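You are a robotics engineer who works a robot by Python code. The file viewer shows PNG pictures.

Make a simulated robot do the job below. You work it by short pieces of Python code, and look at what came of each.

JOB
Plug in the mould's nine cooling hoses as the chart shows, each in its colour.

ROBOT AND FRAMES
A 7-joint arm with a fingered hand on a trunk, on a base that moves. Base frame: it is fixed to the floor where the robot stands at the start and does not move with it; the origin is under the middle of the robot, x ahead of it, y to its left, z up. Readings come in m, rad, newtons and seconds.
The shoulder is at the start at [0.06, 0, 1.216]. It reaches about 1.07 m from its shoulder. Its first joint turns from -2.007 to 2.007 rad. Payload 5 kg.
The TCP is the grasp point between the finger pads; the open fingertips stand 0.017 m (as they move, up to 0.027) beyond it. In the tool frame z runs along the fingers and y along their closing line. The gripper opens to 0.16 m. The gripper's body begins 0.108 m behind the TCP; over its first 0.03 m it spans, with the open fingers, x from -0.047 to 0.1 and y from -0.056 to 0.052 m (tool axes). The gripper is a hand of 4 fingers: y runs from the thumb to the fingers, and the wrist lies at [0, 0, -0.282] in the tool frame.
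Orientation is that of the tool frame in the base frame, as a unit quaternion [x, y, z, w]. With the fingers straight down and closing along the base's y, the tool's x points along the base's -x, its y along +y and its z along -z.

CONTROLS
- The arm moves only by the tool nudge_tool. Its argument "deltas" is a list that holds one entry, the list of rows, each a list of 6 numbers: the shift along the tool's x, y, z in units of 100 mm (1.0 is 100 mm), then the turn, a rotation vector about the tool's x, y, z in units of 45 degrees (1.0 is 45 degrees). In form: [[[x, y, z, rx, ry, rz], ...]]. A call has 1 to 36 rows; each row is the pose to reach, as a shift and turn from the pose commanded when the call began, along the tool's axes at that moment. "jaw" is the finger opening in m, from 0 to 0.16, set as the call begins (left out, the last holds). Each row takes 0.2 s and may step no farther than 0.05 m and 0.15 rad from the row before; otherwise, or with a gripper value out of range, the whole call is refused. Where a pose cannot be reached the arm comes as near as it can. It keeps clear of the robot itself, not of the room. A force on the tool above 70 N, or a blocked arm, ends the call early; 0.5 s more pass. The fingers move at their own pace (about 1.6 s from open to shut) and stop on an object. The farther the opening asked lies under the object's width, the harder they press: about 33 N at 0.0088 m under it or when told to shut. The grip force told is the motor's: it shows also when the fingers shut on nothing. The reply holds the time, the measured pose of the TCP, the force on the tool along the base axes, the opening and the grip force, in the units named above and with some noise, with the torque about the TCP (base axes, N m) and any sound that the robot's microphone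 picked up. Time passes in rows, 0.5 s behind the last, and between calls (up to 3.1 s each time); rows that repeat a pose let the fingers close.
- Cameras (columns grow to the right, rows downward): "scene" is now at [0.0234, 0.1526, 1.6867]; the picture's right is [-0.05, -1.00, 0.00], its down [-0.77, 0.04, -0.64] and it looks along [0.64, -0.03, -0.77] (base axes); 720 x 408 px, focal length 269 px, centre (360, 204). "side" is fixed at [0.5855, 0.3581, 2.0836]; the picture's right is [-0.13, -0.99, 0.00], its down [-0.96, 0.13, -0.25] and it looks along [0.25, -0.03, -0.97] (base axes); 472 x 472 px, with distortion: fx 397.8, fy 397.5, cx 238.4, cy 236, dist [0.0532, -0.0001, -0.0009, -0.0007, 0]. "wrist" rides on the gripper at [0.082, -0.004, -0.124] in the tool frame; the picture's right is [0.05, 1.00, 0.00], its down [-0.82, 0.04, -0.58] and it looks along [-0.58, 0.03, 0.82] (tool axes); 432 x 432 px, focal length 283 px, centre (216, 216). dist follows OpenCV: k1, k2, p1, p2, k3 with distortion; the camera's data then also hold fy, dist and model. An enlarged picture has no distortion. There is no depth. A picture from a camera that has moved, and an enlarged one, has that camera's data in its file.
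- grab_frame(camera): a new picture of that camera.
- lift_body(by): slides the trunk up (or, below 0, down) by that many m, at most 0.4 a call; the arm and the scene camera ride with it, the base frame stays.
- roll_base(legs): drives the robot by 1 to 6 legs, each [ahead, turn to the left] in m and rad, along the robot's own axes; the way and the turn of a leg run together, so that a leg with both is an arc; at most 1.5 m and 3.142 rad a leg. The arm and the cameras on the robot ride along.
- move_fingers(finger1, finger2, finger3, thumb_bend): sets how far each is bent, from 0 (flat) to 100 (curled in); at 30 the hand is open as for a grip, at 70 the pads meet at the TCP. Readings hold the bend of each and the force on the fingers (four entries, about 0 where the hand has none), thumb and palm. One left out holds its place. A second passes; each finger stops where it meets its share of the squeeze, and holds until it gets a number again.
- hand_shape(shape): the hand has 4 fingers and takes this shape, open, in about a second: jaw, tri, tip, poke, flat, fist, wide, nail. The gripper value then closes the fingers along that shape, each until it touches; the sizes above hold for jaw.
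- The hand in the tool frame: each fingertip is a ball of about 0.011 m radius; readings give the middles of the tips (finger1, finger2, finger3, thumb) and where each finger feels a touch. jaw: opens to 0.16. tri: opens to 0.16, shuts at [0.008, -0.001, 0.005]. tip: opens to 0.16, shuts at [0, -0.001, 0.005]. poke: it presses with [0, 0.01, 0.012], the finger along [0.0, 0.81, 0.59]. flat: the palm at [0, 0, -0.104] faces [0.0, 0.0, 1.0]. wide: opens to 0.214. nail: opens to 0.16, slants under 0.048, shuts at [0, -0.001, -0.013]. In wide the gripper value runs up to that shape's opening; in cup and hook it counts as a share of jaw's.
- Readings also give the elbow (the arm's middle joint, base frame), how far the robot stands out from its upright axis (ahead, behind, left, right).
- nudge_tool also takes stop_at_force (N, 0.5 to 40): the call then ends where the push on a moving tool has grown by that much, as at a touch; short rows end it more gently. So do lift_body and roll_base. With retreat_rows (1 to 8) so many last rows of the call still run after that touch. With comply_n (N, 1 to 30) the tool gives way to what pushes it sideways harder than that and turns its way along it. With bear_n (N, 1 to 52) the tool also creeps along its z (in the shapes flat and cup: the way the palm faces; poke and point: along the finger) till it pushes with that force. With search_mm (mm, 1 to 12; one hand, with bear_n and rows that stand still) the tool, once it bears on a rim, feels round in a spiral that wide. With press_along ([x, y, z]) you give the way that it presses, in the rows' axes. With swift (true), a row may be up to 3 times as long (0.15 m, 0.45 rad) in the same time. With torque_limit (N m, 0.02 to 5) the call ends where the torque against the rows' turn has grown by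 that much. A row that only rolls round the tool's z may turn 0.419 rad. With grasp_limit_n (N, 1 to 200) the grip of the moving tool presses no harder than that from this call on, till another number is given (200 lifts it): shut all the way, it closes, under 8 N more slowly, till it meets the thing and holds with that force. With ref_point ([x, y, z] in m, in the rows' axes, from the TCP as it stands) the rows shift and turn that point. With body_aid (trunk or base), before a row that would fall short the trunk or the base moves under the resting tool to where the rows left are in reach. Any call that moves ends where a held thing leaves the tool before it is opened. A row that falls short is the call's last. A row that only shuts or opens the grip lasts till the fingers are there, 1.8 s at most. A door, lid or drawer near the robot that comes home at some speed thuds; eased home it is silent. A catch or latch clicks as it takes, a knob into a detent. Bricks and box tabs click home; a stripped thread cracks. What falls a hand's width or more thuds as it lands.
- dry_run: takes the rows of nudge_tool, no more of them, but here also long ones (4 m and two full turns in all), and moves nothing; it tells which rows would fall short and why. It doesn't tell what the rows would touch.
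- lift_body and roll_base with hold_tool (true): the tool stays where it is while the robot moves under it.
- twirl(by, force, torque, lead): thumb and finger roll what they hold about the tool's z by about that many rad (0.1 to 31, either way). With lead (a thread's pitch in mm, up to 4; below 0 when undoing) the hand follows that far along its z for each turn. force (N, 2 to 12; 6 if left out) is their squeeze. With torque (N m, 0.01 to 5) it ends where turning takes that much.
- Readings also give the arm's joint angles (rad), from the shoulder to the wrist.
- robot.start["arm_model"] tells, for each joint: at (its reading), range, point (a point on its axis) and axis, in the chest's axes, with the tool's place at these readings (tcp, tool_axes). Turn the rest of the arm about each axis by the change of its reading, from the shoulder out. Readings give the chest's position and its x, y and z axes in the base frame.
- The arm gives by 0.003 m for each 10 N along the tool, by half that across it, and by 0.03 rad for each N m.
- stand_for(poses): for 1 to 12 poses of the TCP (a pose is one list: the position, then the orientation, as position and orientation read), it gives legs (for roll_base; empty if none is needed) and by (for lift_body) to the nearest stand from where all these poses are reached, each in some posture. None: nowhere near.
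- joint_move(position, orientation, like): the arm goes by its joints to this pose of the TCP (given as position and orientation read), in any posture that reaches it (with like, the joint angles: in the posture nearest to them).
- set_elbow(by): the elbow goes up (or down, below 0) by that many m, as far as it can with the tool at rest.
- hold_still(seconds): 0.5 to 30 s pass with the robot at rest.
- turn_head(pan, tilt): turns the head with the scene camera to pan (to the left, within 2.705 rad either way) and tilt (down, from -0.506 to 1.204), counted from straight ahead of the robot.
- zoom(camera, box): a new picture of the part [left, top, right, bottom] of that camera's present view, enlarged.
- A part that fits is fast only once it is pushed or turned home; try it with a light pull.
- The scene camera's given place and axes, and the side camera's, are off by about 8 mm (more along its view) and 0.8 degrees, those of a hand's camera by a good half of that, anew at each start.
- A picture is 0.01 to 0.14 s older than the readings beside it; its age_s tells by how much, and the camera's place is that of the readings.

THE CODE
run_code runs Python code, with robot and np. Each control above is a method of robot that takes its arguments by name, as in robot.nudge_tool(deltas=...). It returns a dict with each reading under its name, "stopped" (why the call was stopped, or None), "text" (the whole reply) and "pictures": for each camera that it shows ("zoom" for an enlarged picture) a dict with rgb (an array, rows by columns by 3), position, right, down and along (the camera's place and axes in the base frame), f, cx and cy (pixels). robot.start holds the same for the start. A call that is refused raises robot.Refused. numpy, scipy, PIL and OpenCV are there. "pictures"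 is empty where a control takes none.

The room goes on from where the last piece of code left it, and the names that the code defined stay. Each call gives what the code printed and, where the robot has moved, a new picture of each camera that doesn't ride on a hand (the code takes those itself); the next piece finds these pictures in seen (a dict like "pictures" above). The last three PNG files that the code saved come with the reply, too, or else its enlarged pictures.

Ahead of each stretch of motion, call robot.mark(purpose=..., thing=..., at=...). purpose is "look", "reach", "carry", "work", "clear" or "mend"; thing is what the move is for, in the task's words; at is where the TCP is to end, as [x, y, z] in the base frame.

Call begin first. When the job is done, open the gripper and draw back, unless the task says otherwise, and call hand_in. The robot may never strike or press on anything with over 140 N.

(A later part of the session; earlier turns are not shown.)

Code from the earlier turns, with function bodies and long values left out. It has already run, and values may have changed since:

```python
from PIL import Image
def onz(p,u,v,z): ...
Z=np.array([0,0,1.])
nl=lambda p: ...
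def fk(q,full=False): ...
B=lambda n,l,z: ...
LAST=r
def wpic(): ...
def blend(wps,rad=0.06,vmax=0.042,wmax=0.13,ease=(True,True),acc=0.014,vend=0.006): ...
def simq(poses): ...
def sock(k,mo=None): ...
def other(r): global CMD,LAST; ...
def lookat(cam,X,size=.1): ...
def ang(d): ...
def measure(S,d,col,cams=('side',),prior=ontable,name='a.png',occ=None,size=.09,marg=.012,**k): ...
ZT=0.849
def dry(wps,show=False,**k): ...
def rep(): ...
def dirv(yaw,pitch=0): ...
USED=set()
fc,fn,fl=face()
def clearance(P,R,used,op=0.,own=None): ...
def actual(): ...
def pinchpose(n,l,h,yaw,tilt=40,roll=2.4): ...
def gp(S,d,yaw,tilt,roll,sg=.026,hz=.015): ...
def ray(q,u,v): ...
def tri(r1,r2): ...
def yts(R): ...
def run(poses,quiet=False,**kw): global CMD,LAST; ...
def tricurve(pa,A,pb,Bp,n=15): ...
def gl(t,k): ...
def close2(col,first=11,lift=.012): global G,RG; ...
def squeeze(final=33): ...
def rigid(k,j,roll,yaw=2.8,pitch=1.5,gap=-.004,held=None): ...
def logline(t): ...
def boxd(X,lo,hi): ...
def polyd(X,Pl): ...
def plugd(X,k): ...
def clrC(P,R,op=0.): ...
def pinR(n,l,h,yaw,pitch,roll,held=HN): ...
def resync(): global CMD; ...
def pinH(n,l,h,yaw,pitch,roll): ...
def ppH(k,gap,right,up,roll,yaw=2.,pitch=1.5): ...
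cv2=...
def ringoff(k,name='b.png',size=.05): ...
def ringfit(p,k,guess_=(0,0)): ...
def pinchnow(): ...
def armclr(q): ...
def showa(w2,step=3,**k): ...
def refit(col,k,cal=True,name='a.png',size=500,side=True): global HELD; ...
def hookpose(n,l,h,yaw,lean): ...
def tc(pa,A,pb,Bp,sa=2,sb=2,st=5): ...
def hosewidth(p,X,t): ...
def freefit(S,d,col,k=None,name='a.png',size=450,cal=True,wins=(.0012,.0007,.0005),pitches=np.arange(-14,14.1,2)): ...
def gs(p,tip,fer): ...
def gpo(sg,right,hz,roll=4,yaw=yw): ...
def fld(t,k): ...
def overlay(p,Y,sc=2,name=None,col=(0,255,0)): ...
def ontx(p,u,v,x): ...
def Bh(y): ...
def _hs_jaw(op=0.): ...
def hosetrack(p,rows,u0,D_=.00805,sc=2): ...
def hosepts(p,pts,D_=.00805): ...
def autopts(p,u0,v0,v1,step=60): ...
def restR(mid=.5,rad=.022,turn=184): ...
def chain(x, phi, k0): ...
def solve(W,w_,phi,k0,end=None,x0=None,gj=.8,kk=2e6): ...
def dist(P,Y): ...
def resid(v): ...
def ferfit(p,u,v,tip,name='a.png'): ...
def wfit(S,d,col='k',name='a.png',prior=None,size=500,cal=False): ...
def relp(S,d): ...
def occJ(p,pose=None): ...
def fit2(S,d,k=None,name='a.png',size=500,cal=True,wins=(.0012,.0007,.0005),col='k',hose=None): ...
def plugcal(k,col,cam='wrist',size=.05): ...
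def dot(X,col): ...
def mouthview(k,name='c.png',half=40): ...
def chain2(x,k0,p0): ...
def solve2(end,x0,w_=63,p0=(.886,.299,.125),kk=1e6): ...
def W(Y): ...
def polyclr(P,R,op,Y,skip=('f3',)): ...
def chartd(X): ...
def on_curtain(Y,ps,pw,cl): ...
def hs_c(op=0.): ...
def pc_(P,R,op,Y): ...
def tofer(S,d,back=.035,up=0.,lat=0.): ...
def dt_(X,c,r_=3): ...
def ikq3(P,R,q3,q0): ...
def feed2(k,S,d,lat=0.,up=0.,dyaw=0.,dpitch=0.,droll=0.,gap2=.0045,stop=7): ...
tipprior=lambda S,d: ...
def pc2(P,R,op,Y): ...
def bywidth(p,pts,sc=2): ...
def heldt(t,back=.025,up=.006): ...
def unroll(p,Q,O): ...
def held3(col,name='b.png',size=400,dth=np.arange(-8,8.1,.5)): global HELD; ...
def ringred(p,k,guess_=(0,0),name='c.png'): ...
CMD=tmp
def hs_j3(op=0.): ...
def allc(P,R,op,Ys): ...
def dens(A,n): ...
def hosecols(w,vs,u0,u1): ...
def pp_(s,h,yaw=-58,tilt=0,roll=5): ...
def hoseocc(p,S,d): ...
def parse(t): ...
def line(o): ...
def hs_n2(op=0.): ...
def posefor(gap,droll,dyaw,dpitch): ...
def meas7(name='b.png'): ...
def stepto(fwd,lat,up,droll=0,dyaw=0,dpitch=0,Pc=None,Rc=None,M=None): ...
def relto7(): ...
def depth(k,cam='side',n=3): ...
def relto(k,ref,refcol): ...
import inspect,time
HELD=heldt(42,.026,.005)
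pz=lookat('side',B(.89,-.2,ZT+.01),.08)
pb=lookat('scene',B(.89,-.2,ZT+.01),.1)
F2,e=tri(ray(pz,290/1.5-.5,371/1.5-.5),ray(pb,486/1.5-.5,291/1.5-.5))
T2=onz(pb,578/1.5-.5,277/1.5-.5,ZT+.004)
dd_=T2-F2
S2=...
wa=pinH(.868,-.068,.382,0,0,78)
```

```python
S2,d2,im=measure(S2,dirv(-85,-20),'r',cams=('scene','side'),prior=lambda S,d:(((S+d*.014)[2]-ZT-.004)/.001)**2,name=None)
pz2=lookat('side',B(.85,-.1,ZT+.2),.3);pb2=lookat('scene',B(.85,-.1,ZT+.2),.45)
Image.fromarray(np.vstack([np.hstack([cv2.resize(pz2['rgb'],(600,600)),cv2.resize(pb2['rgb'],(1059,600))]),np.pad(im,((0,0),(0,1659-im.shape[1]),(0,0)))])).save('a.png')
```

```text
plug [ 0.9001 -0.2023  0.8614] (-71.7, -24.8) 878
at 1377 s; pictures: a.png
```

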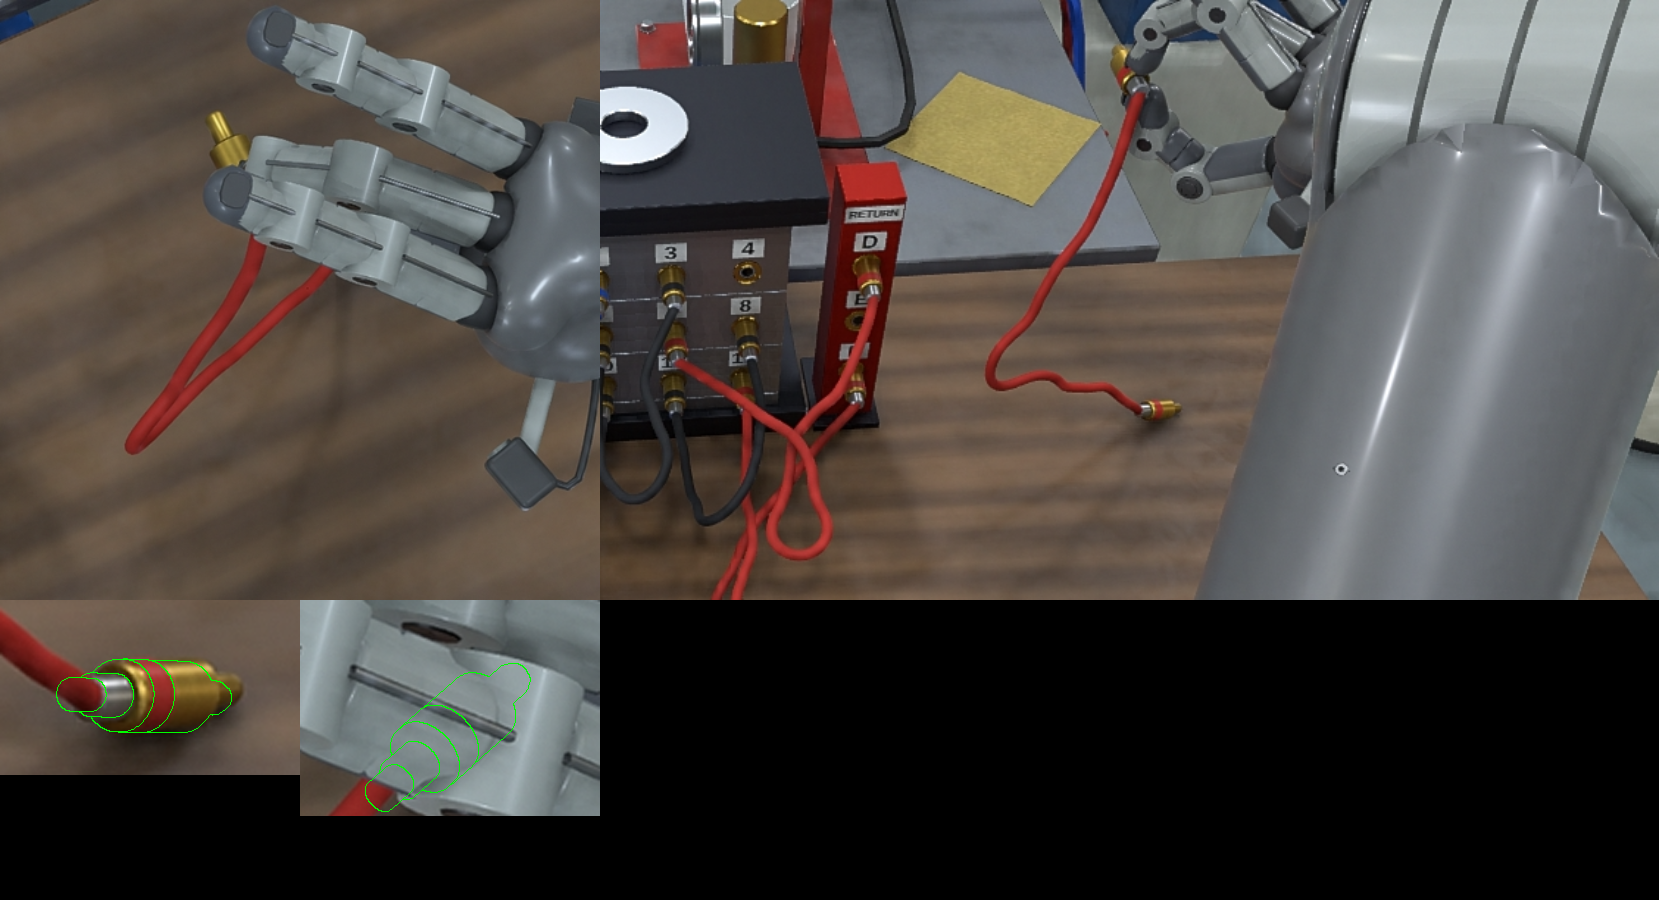

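```python
def m2(S2,d2):
    return measure(S2,d2,'r',cams=('scene',),prior=lambda S,d:(((S+d*.014)[2]-ZT-.004)/.0005)**2+((d[2]+.34)/.02)**2,name='a.png',occ=None)
S2,d2,im=m2(B(.903,-.208,ZT+.0088),dirv(-73,-20));print(nl(S2-d2*.037))
Pa,Ra=actual();F1=Pa+Ra@(HELD[0]-HELD[1]*.037);print('ferrule1',nl(F1)-[0,0,ZT])
Ap,e=tri(ray(pz2,133/600*472,447/600*472),ray(pb2,(995-600)/1059*720,375/600*408));print('apex',nl(Ap)-[0,0,ZT],e)
```

```text
plug [ 0.9041 -0.2069  0.8579] (-74.2, -20.2) 217
[ 0.8946 -0.1735  0.8707]
ferrule1 [ 0.8565 -0.06    0.378 ]
apex [0.8253 0.001  0.1539] 0.0034549167643290585
at 1377 s; pictures: a.png
```

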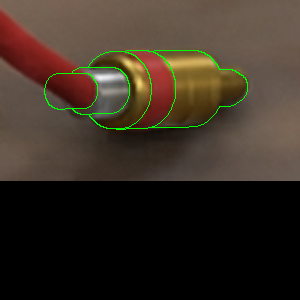

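```python
print([ (j['range']) for j in robot.start['arm_model']['joints']] if 'joints' in robot.start['arm_model'] else robot.start['arm_model'])
for psi in (-80,-88,-95):
  for tilt in (38,43):
    dpl=dirv(psi,0);Fq=B(.886,.084,ZT+.0089)+dpl*.258;Sq=Fq+dpl*.037
    Gq,Rq=gp(Sq,dpl,psi,tilt,3,sg=.025,hz=.0162)
    ps=blend([tuple(CMD),pinchpose(.82,-.1,.15,-30,35,20),(Gq+Z*.05,Rq),(Gq,Rq)]);Q=simq(ps)
    c=np.array(LAST['chest position']);Rc=np.array(LAST['chest axes']).T;pts=c+fk(Q[-1][:7],True)[2]@Rc.T
    print(psi,tilt,Q[-1].round(2),[(round(x[0]*1e3),str(x[1])) for x in clearance(Gq,Rq,USED|{'E'},.028)[:4] if 'bench' not in x[1]],[ (nl(p_)-[0,0,ZT]).round(3).tolist() for p_ in pts[3:]])
```

```text
{'at': [-0.01798, -0.00367, 0.73513, 1.7476, -0.50388, 1.67395, -1.32418], 'range': [[-1.95477, 1.95477], [-0.31416, 2.70526], [-2.56563, 2.56563], [0.03491, 2.56563], [-2.86234, 2.86234], [-2.86234, 2.86234], [-3.00197, 3.00197]], 'point': [[0.06, -0.0002, -0.0999], [0.06, -0.0002, 0.0001], [0.0595, -0.0002, 0.1161], [0.0874, 0.0268, 0.3871], [0.1827, 0.1162, 0.4042], [0.3749, 0.2962, 0.358], [0.3749, 0.2962, 0.288]], 'axis': [[0.0, 0.0001, -1.0], [-0.018, 0.9998, 0.0001], [-0.0038, -0.0002, 1.0], [-0.684, 0.7295, -0.0024], [0.7188, 0.6734, -0.1731], [-0.2112, 0.8397, -0.5002], [-0.0001, -0.0001, -1.0]], 'slides': [False, False, False, False, False, False, False], 'tcp': [0.3748, 0.2962, 0.0762], 'tool_axes': [[-1.0, 0.0002, 0.0001], [0.0002, 1.0, -0.0001], [-0.0001, -0.0001, -1.0]]}
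-80 38 [-0.37  1.61 -1.27  1.21 -1.82 -0.79  2.54  0.  ] [(49, 'wrist-mfR'), (63, 'wrist-D'), (94, 'wrist-E')] [[0.602, 0.234, 0.338], [0.711, 0.169, 0.304], [0.88, -0.024, 0.227], [0.894, -0.065, 0.172]]
-80 43 [-0.41  1.66 -1.31  1.22 -1.87 -0.74  2.61  0.  ] [(35, 'wrist-mfR'), (42, 'wrist-D'), (72, 'wrist-E')] [[0.596, 0.249, 0.32], [0.706, 0.186, 0.285], [0.877, -0.006, 0.212], [0.892, -0.052, 0.161]]
-88 38 [-0.4   1.61 -1.27  1.28 -1.86 -0.83  2.69  0.  ] [(55, 'wrist-mfR'), (64, 'wrist-D'), (95, 'wrist-E')] [[0.598, 0.248, 0.34], [0.705, 0.178, 0.305], [0.865, -0.022, 0.227], [0.873, -0.064, 0.172]]
-88 43 [-0.44  1.67 -1.31  1.29 -1.91 -0.8   2.77  0.  ] [(41, 'wrist-mfR'), (44, 'wrist-D'), (73, 'wrist-E')] [[0.592, 0.261, 0.319], [0.7, 0.194, 0.284], [0.865, -0.004, 0.212], [0.873, -0.051, 0.161]]
-95 38 [-0.43  1.6  -1.27  1.35 -1.89 -0.87  2.82  0.  ] [(60, 'wrist-mfR'), (65, 'wrist-D'), (96, 'wrist-E')] [[0.595, 0.259, 0.341], [0.699, 0.186, 0.306], [0.852, -0.018, 0.227], [0.855, -0.062, 0.172]]
-95 43 [-0.47  1.66 -1.31  1.34 -1.94 -0.87  2.9   0.  ] [(44, 'wrist-D'), (46, 'wrist-mfR'), (74, 'wrist-E')] [[0.589, 0.271, 0.32], [0.695, 0.201, 0.284], [0.854, -0.001, 0.212], [0.857, -0.049, 0.161]]
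at 1377 s; pictures: none, as the robot has not moved
```

```python
wA=pinH(.905,-.058,.379,0,0,80);wB=pinH(.903,-.058,.315,0,0,82)
wC=pinH(.825,-.03,.235,0,0,86);wD=pinH(.845,.012,.16,1,0,90)
w4=ppH('E',.040,.030,.003,92,yaw=2,pitch=0)
ps=dry([wA,wB],rad=.008,vmax=.011)
r=run(ps);rep()
S2,d2,im=measure(B(.906,-.207,ZT+.0089),dirv(-86,0),'r',cams=('scene',),name=None);print(nl(S2-d2*.037))
pz2=lookat('side',B(.85,-.1,ZT+.2),.3);pb2=lookat('scene',B(.85,-.1,ZT+.2),.45)
Image.fromarray(np.vstack([np.hstack([cv2.resize(pz2['rgb'],(600,600)),cv2.resize(pb2['rgb'],(1059,600))]),np.pad(im,((0,0),(0,1659-im.shape[1]),(0,0)))])).save('a.png')
```

```text
t 1379.5 nl [ 0.9118 -0.0483  1.1623] err [ 0.0945 -0.1282 -2.0389] F [-0.3 -0.1 -0.4] T [-0.02 -0.02  0.  ] gap 0.1342 grip 26.8 q [ 0.38  0.92 -0.41  1.47 -0.67 -2.04  1.42]  
 pinch z 1.1623 ff [0.1, 26.7, 0.0, 0.1, 27.5, 0.1] touch [None, [-0.0026, 0.0064, -0.004], None, [-0.0013, -0.0108, -0.0052]] tips [[30.1, 127.3, -17.1], [0.6, 13.7, -10.5], [-30.4, 126.0, -17.1], [-0.3, -19.9, -14.1]]
plug [ 0.9099 -0.2035  0.8579] (-87.7, -0.3) 126
[ 0.9084 -0.1665  0.858 ]
at 1380 s; pictures: scene, side, a.png
```

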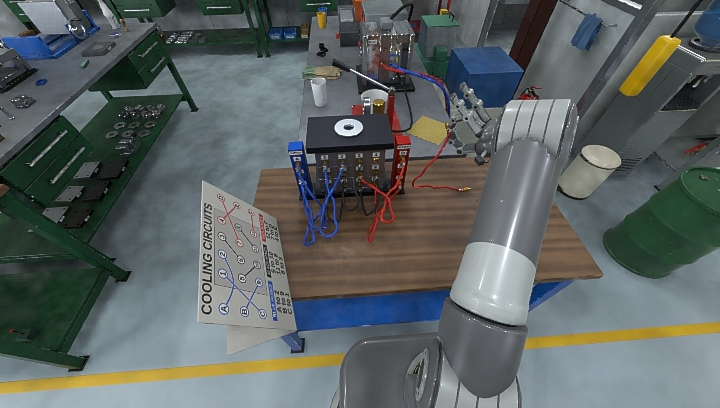

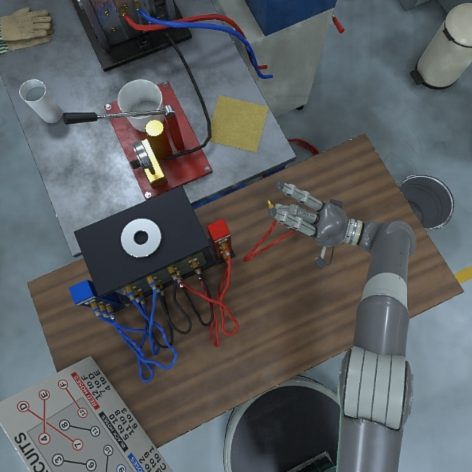

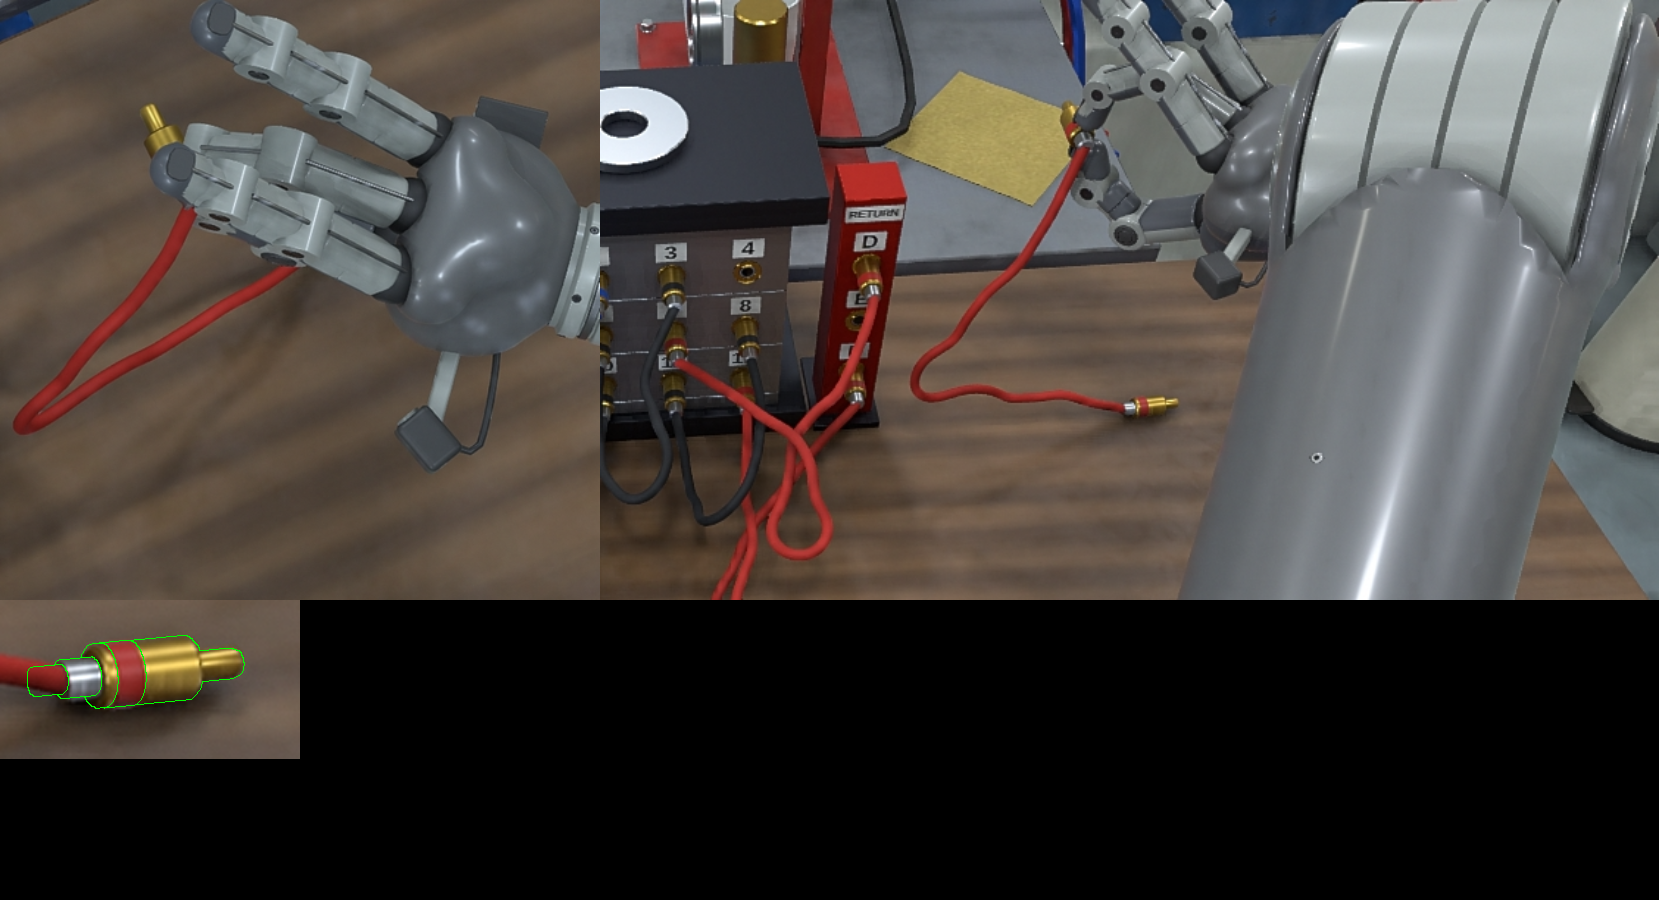

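```python
wC=pinH(.825,-.04,.235,0,0,86);wD=pinH(.84,.005,.165,1,0,90)
w4=ppH('E',.040,.030,.003,92,yaw=2,pitch=0)
r=run(dry([wC,wD,w4],rad=.04,vmax=.02));rep()
pz2=lookat('side',B(.83,-.03,ZT+.05),.36);w=wpic()
Image.fromarray(np.hstack([cv2.resize(pz2['rgb'],(800,800)),cv2.resize(w['rgb'],(800,800))])).save('a.png')
```

```text
t 1382.8 nl [0.8648 0.0596 0.9737] err [-0.161   1.0735 -5.1353] F [ 0.4  0.4 -0.6] T [ 0.03 -0.05 -0.02] gap 0.1342 grip 26.9 q [ 0.36  1.2  -0.24  1.62 -0.52 -2.13  1.13]  
 pinch z 0.9729 ff [0.0, 26.8, 0.0, 0.1, 27.4, 0.0] touch [None, [-0.0022, 0.0063, -0.0047], None, [-0.0012, -0.0111, -0.0042]] tips [[30.1, 127.3, -17.1], [0.6, 13.7, -10.5], [-30.4, 126.0, -17.1], [-0.4, -19.2, -13.5]]
at 1383 s; pictures: scene, side, a.png
```

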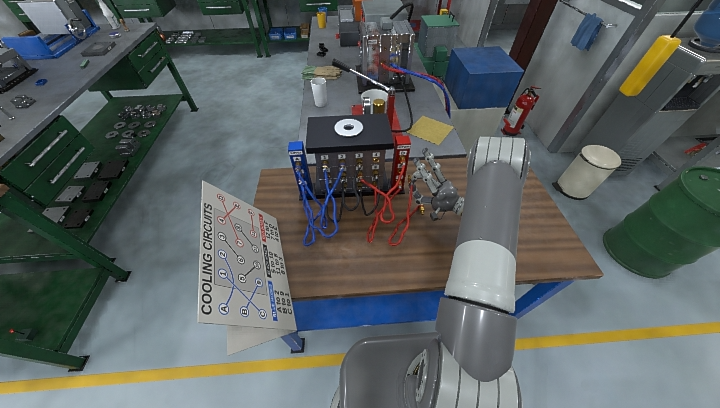

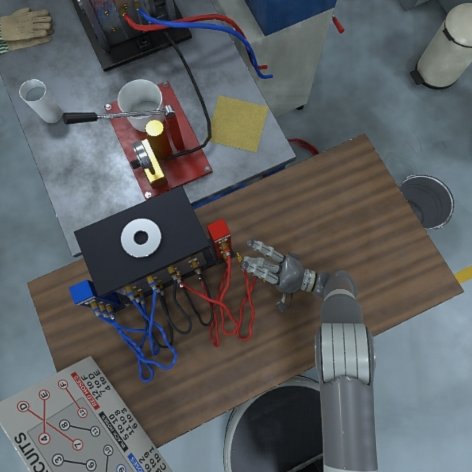

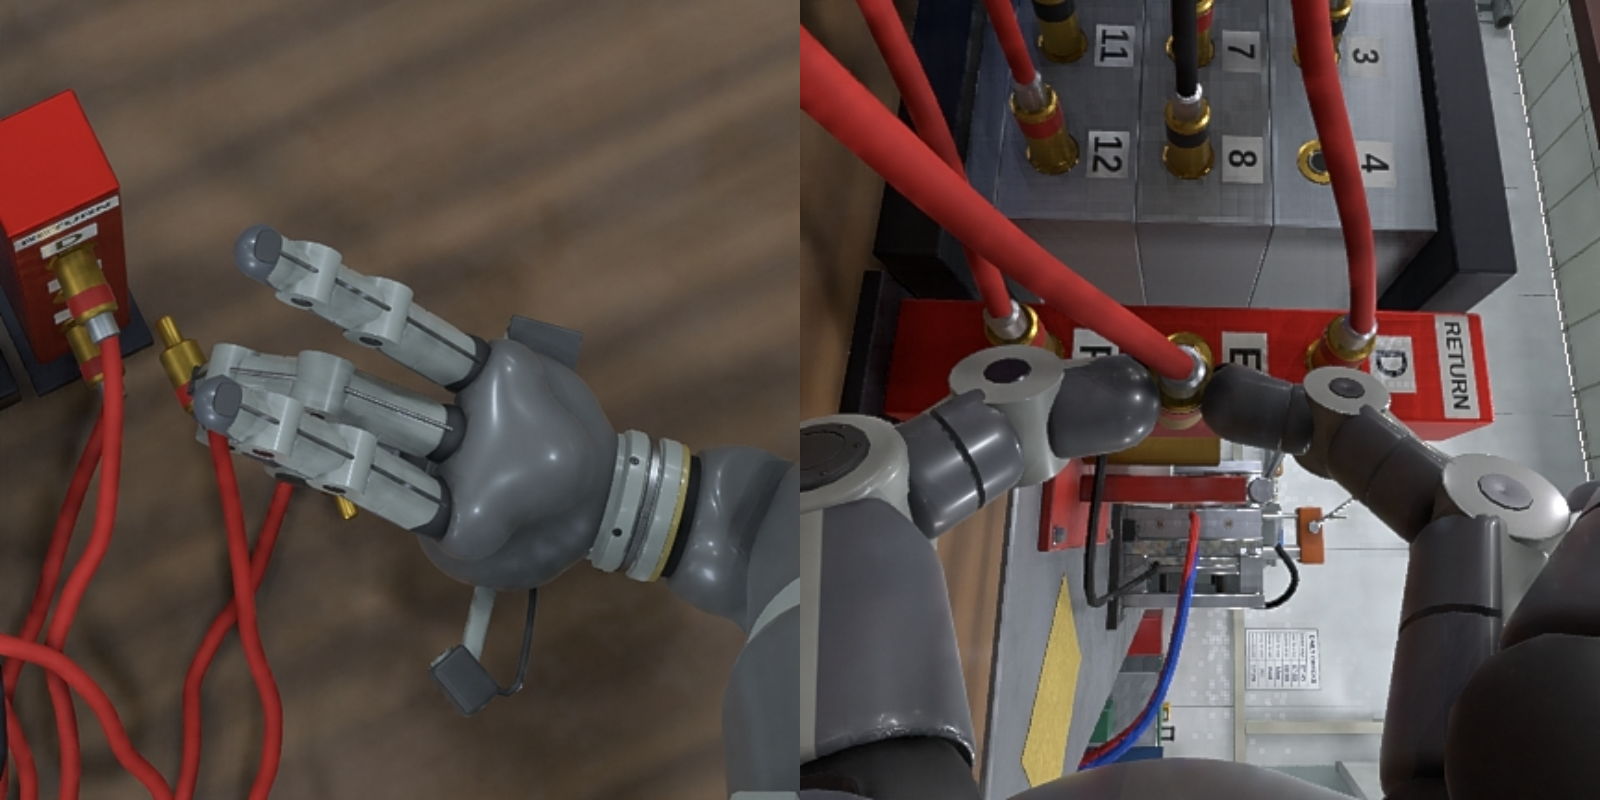

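```python
pb2=lookat('scene',B(.78,.02,ZT+.03),.3);pz2=lookat('side',B(.76,.04,ZT+.03),.3)
Image.fromarray(np.hstack([cv2.resize(pz2['rgb'],(816,816)),cv2.resize(pb2['rgb'],(1440,816))])).save('a.png')
```

```text
at 1383 s; pictures: none, as the robot has not moved
```

View /workdir/runs/start0/a.png

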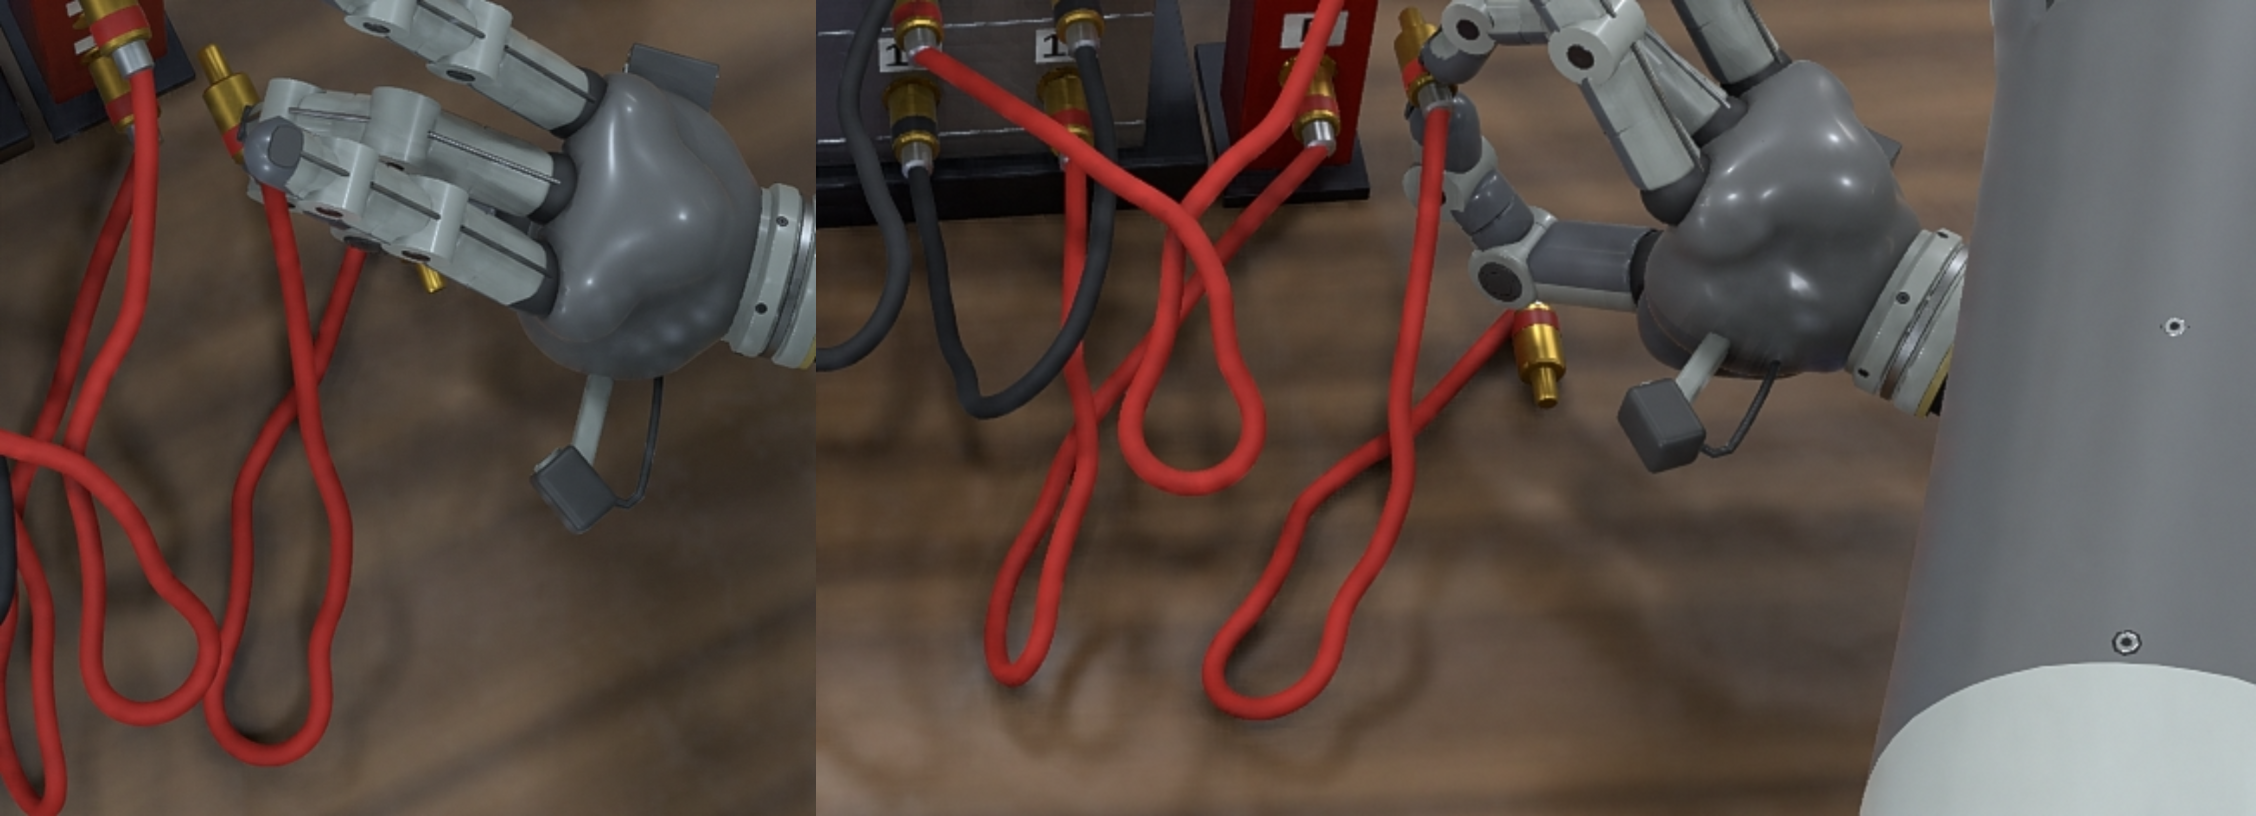

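```python
w1=pinH(.82,-.07,.15,0,0,82);w2=pinH(.79,-.24,.30,-12,0,58);w3=pinH(.785,-.325,.43,-22,0,42);w4_=pinH(.785,-.33,.472,-22,0,42)
showa([w1,w2,w3,w4_],step=2,vmax=.03)
```

```text
[0.853 0.037 0.13 ] [ 0.38  1.19 -0.26  1.62 -0.53 -2.14  1.15  0.  ] (0.454, array([ 0.57, -0.01,  1.32])) (500, 'cam')
[ 0.837 -0.016  0.14 ] [ 0.42  1.16 -0.32  1.6  -0.58 -2.16  1.16  0.  ] (0.459, array([ 0.56, -0.03,  1.33])) (547, 'cam')
[ 0.822 -0.069  0.158] [ 0.46  1.12 -0.4   1.59 -0.61 -2.17  1.17  0.  ] (0.464, array([ 0.54, -0.04,  1.35])) (595, 'cam')
[ 0.812 -0.116  0.19 ] [ 0.46  1.05 -0.49  1.59 -0.65 -2.15  1.17  0.  ] (0.467, array([ 0.53, -0.04,  1.38])) (640, 'cam')
[ 0.804 -0.16   0.229] [ 0.45  0.98 -0.59  1.59 -0.68 -2.11  1.17  0.  ] (0.468, array([ 0.52, -0.04,  1.41])) (684, 'cam')
[ 0.796 -0.204  0.268] [ 0.44  0.92 -0.69  1.57 -0.72 -2.07  1.18  0.  ] (0.469, array([ 0.51, -0.03,  1.43])) (729, 'cam')
[ 0.791 -0.244  0.311] [ 0.43  0.87 -0.79  1.53 -0.77 -2.01  1.2   0.  ] (0.469, array([ 0.5 , -0.02,  1.45])) (773, 'cam')
[ 0.788 -0.278  0.359] [ 0.39  0.82 -0.89  1.48 -0.82 -1.95  1.23  0.  ] (0.468, array([ 0.49, -0.01,  1.46])) (815, 'cam')
[ 0.786 -0.311  0.408] [ 0.37  0.79 -0.99  1.4  -0.88 -1.88  1.28  0.  ] (0.466, array([ 0.48, -0.  ,  1.47])) (858, 'cam')
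[ 0.785 -0.328  0.459] [ 0.38  0.76 -1.03  1.3  -0.93 -1.87  1.37  0.  ] (0.468, array([ 0.47, -0.  ,  1.48])) (894, 'cam')
[ 0.785 -0.33   0.472] [ 0.39  0.75 -1.02  1.27 -0.93 -1.88  1.4   0.  ] (0.469, array([ 0.47, -0.  ,  1.49])) (902, 'cam')
20 every row is in reach
at 1383 s; pictures: scene, side
```

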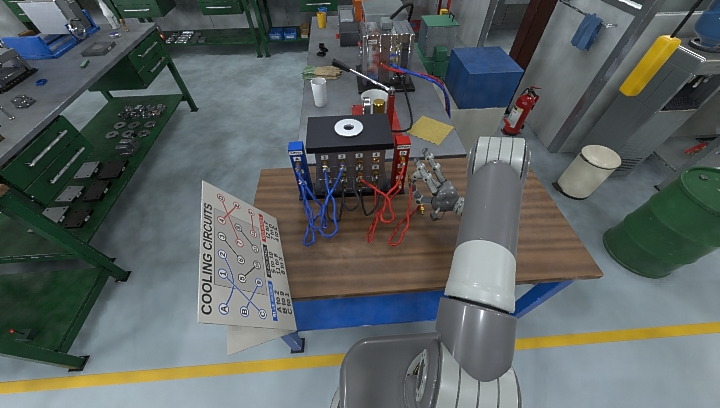

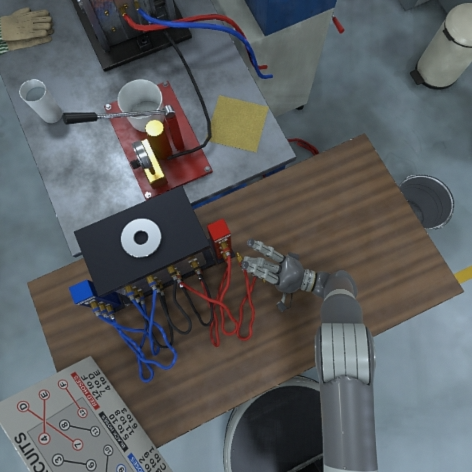

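```python
ims=[cv2.resize(lookat('wrist',sock(k)-fn*.012,.05)['rgb'],(450,450)) for k in ('F','D','12','8')]
S,d,im=held3('r',name='b.png')
Image.fromarray(np.hstack(ims+[cv2.resize(im,(450,450))])).save('a.png')
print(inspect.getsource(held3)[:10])
```

```text
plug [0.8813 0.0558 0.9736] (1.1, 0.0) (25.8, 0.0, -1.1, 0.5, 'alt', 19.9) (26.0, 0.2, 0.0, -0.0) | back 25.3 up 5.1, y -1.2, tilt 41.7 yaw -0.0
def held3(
at 1383 s; pictures: b.png
```

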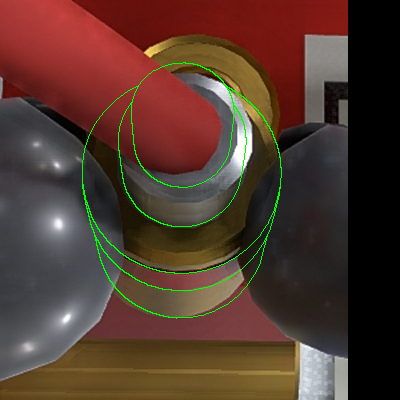

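```python
robot.mark(purpose='mend',thing='red hose 4-E: lay its free plug where it can be gripped',at=w4_[0].tolist())
ps=dry([w1,w2,w3],vmax=.028,ease=(True,True))
r=run(ps+blend([ps[-1],w4_],vmax=.011));rep()
```

```text
t 1388.3 nl [ 0.7951 -0.323   1.3146] err [-0.8603  3.085  -0.3581] F [-0.4 -0.1 -1.3] T [-0.01  0.   -0.01] gap 0.1342 grip 27.1 q [ 0.38  0.74 -1.03  1.29 -0.94 -1.87  1.39]  
 pinch z 1.3194 ff [0.0, 26.4, 0.0, 0.0, 27.1, 0.1] touch [None, [-0.002, 0.0058, -0.0037], None, [-0.0016, -0.0117, -0.0052]] tips [[30.1, 127.3, -17.1], [0.6, 13.7, -10.5], [-30.4, 126.0, -17.1], [-0.4, -19.2, -13.5]]
at 1389 s; pictures: scene, side
```

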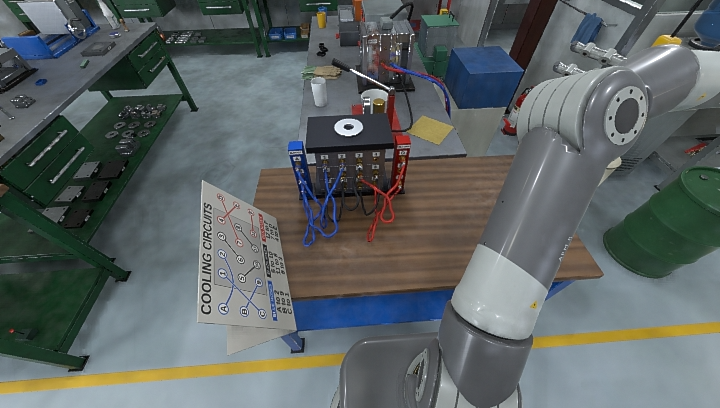

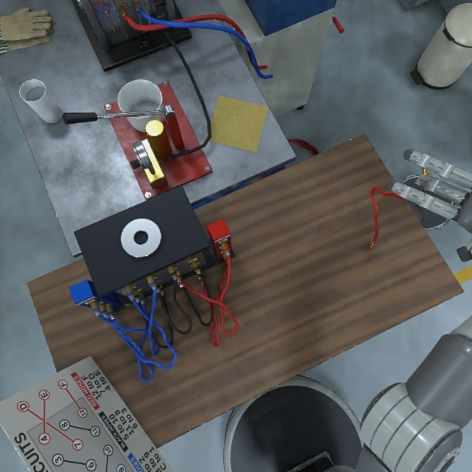

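```python
pz=lookat('side',B(.8,-.31,ZT+.03),.2);pb=lookat('scene',B(.8,-.31,ZT+.03),.25)
Image.fromarray(np.hstack([cv2.resize(pz['rgb'],(708,708)),np.pad(cv2.resize(pb['rgb'],(1080,612)),((0,96),(0,0),(0,0)))])).save('a.png')
```

```text
at 1391 s; pictures: a.png
```

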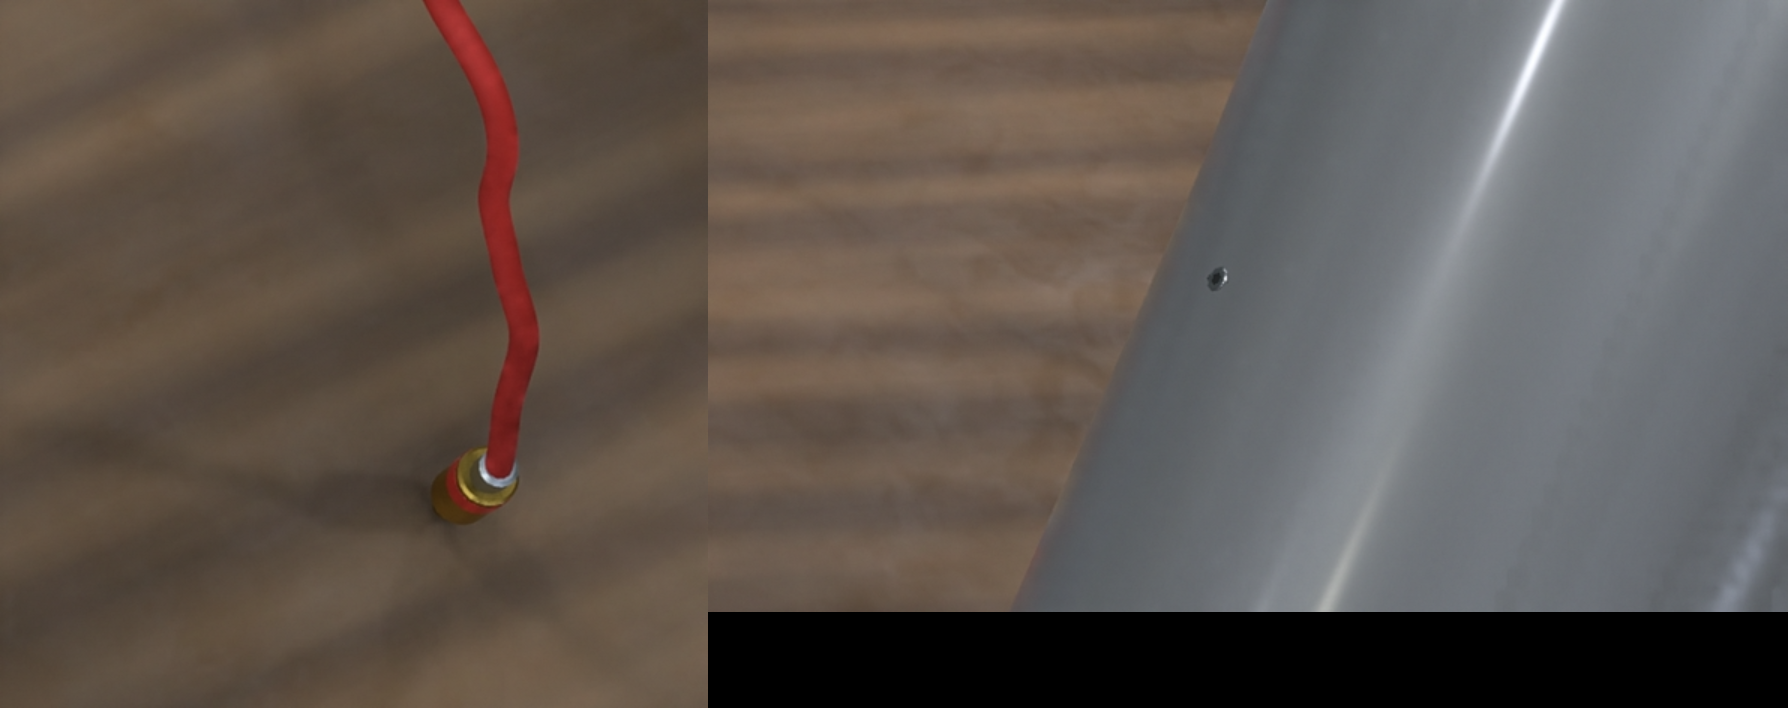

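```python
F2=onz(pz,498/1.5-.5,470/1.5-.5,ZT+.05);f2=nl(F2)-[0,0,ZT];print(f2)
n0,l0=f2[0],f2[1]
# pinch ~ ferrule + (0.011,-0.006,0.004)
def fer(n,l,h,yaw,roll): return pinH(n+.011,l-.006,h+.004,yaw,0,roll)
wa=fer(n0,l0+.055,.455,-18,48);wb=fer(n0,l0+.14,.395,-10,60);wc=fer(n0,l0+.22,.355,-4,70)
r=run(dry([wa,wb,wc],vmax=.014));rep()
```

```text
[ 0.7497 -0.3222  0.05  ]
t 1394.9 nl [ 0.7681 -0.0963  1.2054] err [-1.8385  2.8165 -0.8803] F [-0.1 -1.5 -0.4] T [-0.01 -0.01  0.01] gap 0.1342 grip 27.2 q [ 0.32  0.66 -0.72  1.82 -0.77 -2.17  1.29]  
 pinch z 1.2069 ff [0.0, 26.6, 0.0, 0.0, 27.2, 0.0] touch [None, [-0.0028, 0.0061, -0.0035], None, [-0.001, -0.0109, -0.0048]] tips [[30.1, 127.3, -17.1], [0.7, 13.7, -12.2], [-30.4, 126.0, -17.1], [0.3, -20.5, -13.6]]
at 1395 s; pictures: scene, side
```

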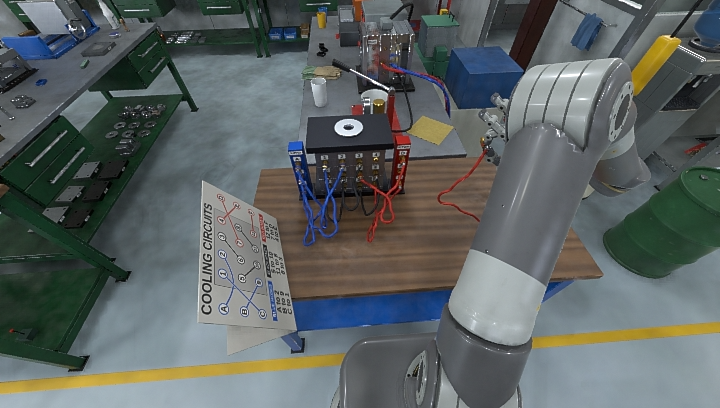

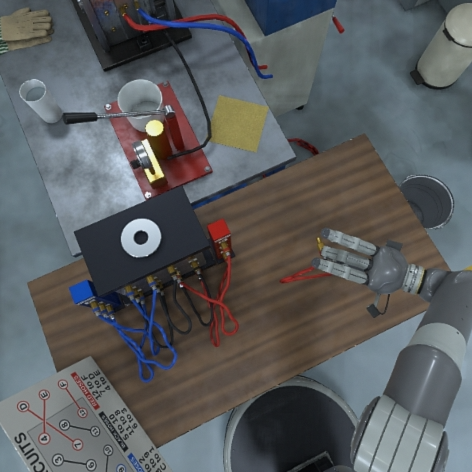

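```python
pz2=lookat('side',B(.8,-.2,ZT+.12),.36);pb2=lookat('scene',B(.8,-.18,ZT+.15),.45)
Image.fromarray(np.hstack([cv2.resize(pz2['rgb'],(708,708)),np.pad(cv2.resize(pb2['rgb'],(1080,612)),((0,96),(0,0),(0,0)))])).save('a.png')
Pa,Ra=actual();F1=Pa+Ra@(HELD[0]-HELD[1]*.037);print('ferrule1',nl(F1)-[0,0,ZT])
```

```text
ferrule1 [ 0.7487 -0.0987  0.3562]
at 1400 s; pictures: a.png
```

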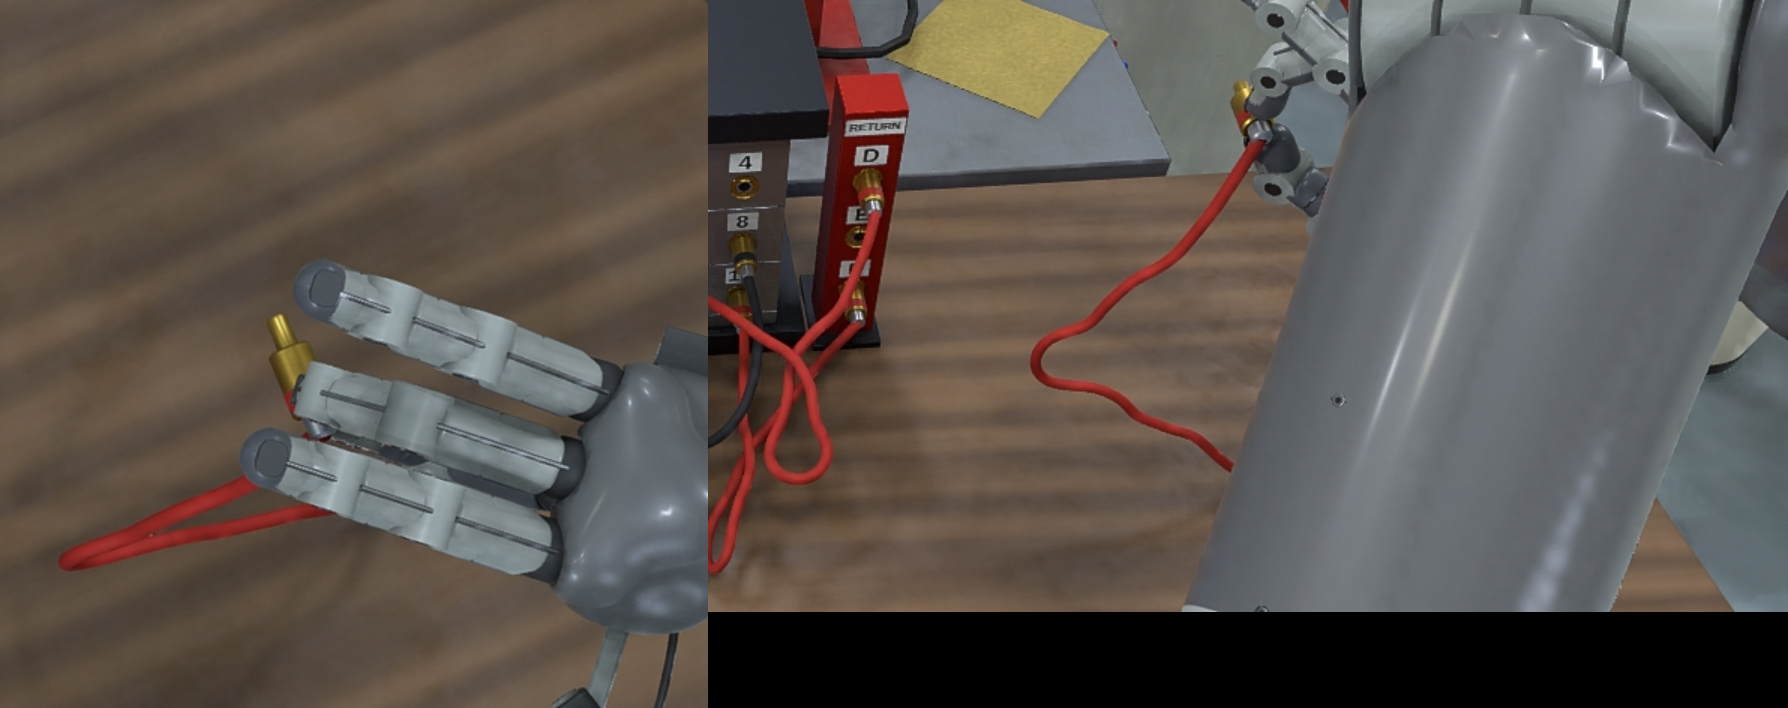

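```python
Ap,e=tri(ray(pz2,62/1.5,562/1.5),ray(pb2,328/1.5,365/1.5));print('apex',nl(Ap)-[0,0,ZT],e)
robot.mark(purpose='carry',thing='red hose 4-E, first plug to E',at=ppH('E',0,0,0,92,yaw=2,pitch=0)[0].tolist())
wa=fer(n0+.003,l0+.275,.30,-1,78);wb=fer(n0+.008,l0+.325,.235,0,84)
r=run(dry([wa,wb],vmax=.014));rep()
```

```text
apex [ 0.768  -0.0152  0.1374] 0.00197291088377649
t 1402.3 nl [0.7769 0.0091 1.0854] err [-0.401   2.4029 -3.2769] F [-0.3 -0.3  0. ] T [ 0.02 -0.02 -0.02] gap 0.1342 grip 27.1 q [ 0.35  0.87 -0.46  1.94 -0.6  -2.24  1.14]  
 pinch z 1.0844 ff [0.0, 26.9, 0.0, 0.0, 26.9, 0.0] touch [None, [-0.0012, 0.0065, -0.0039], None, [0.0001, -0.0107, -0.0056]] tips [[30.1, 127.3, -17.1], [0.7, 13.7, -12.2], [-30.4, 126.0, -17.1], [0.2, -18.8, -13.6]]
at 1402 s; pictures: scene, side
```

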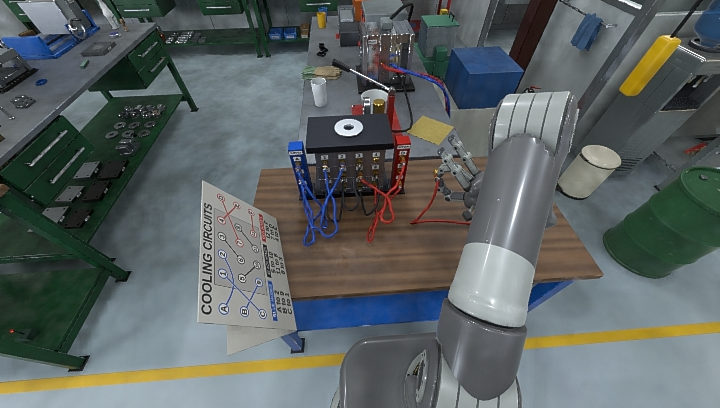

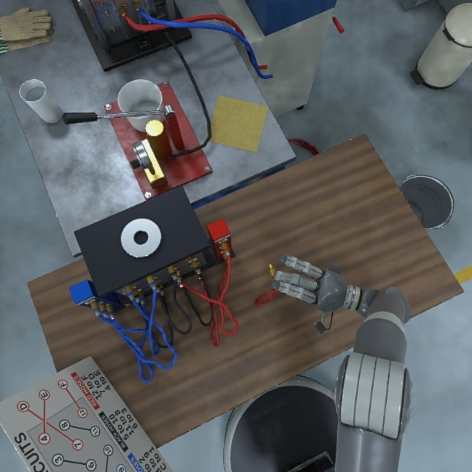

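```python
pz2=lookat('side',B(.77,-.14,ZT+.05),.40);pb2=lookat('scene',B(.78,-.12,ZT+.1),.45)
Image.fromarray(np.hstack([cv2.resize(pz2['rgb'],(708,708)),np.pad(cv2.resize(pb2['rgb'],(1080,612)),((0,96),(0,0),(0,0)))])).save('a.png')
Pa,Ra=actual();F1=Pa+Ra@(HELD[0]-HELD[1]*.037);print('ferrule1',nl(F1)-[0,0,ZT])
```

```text
ferrule1 [0.7579 0.0064 0.2353]
at 1402 s; pictures: a.png
```

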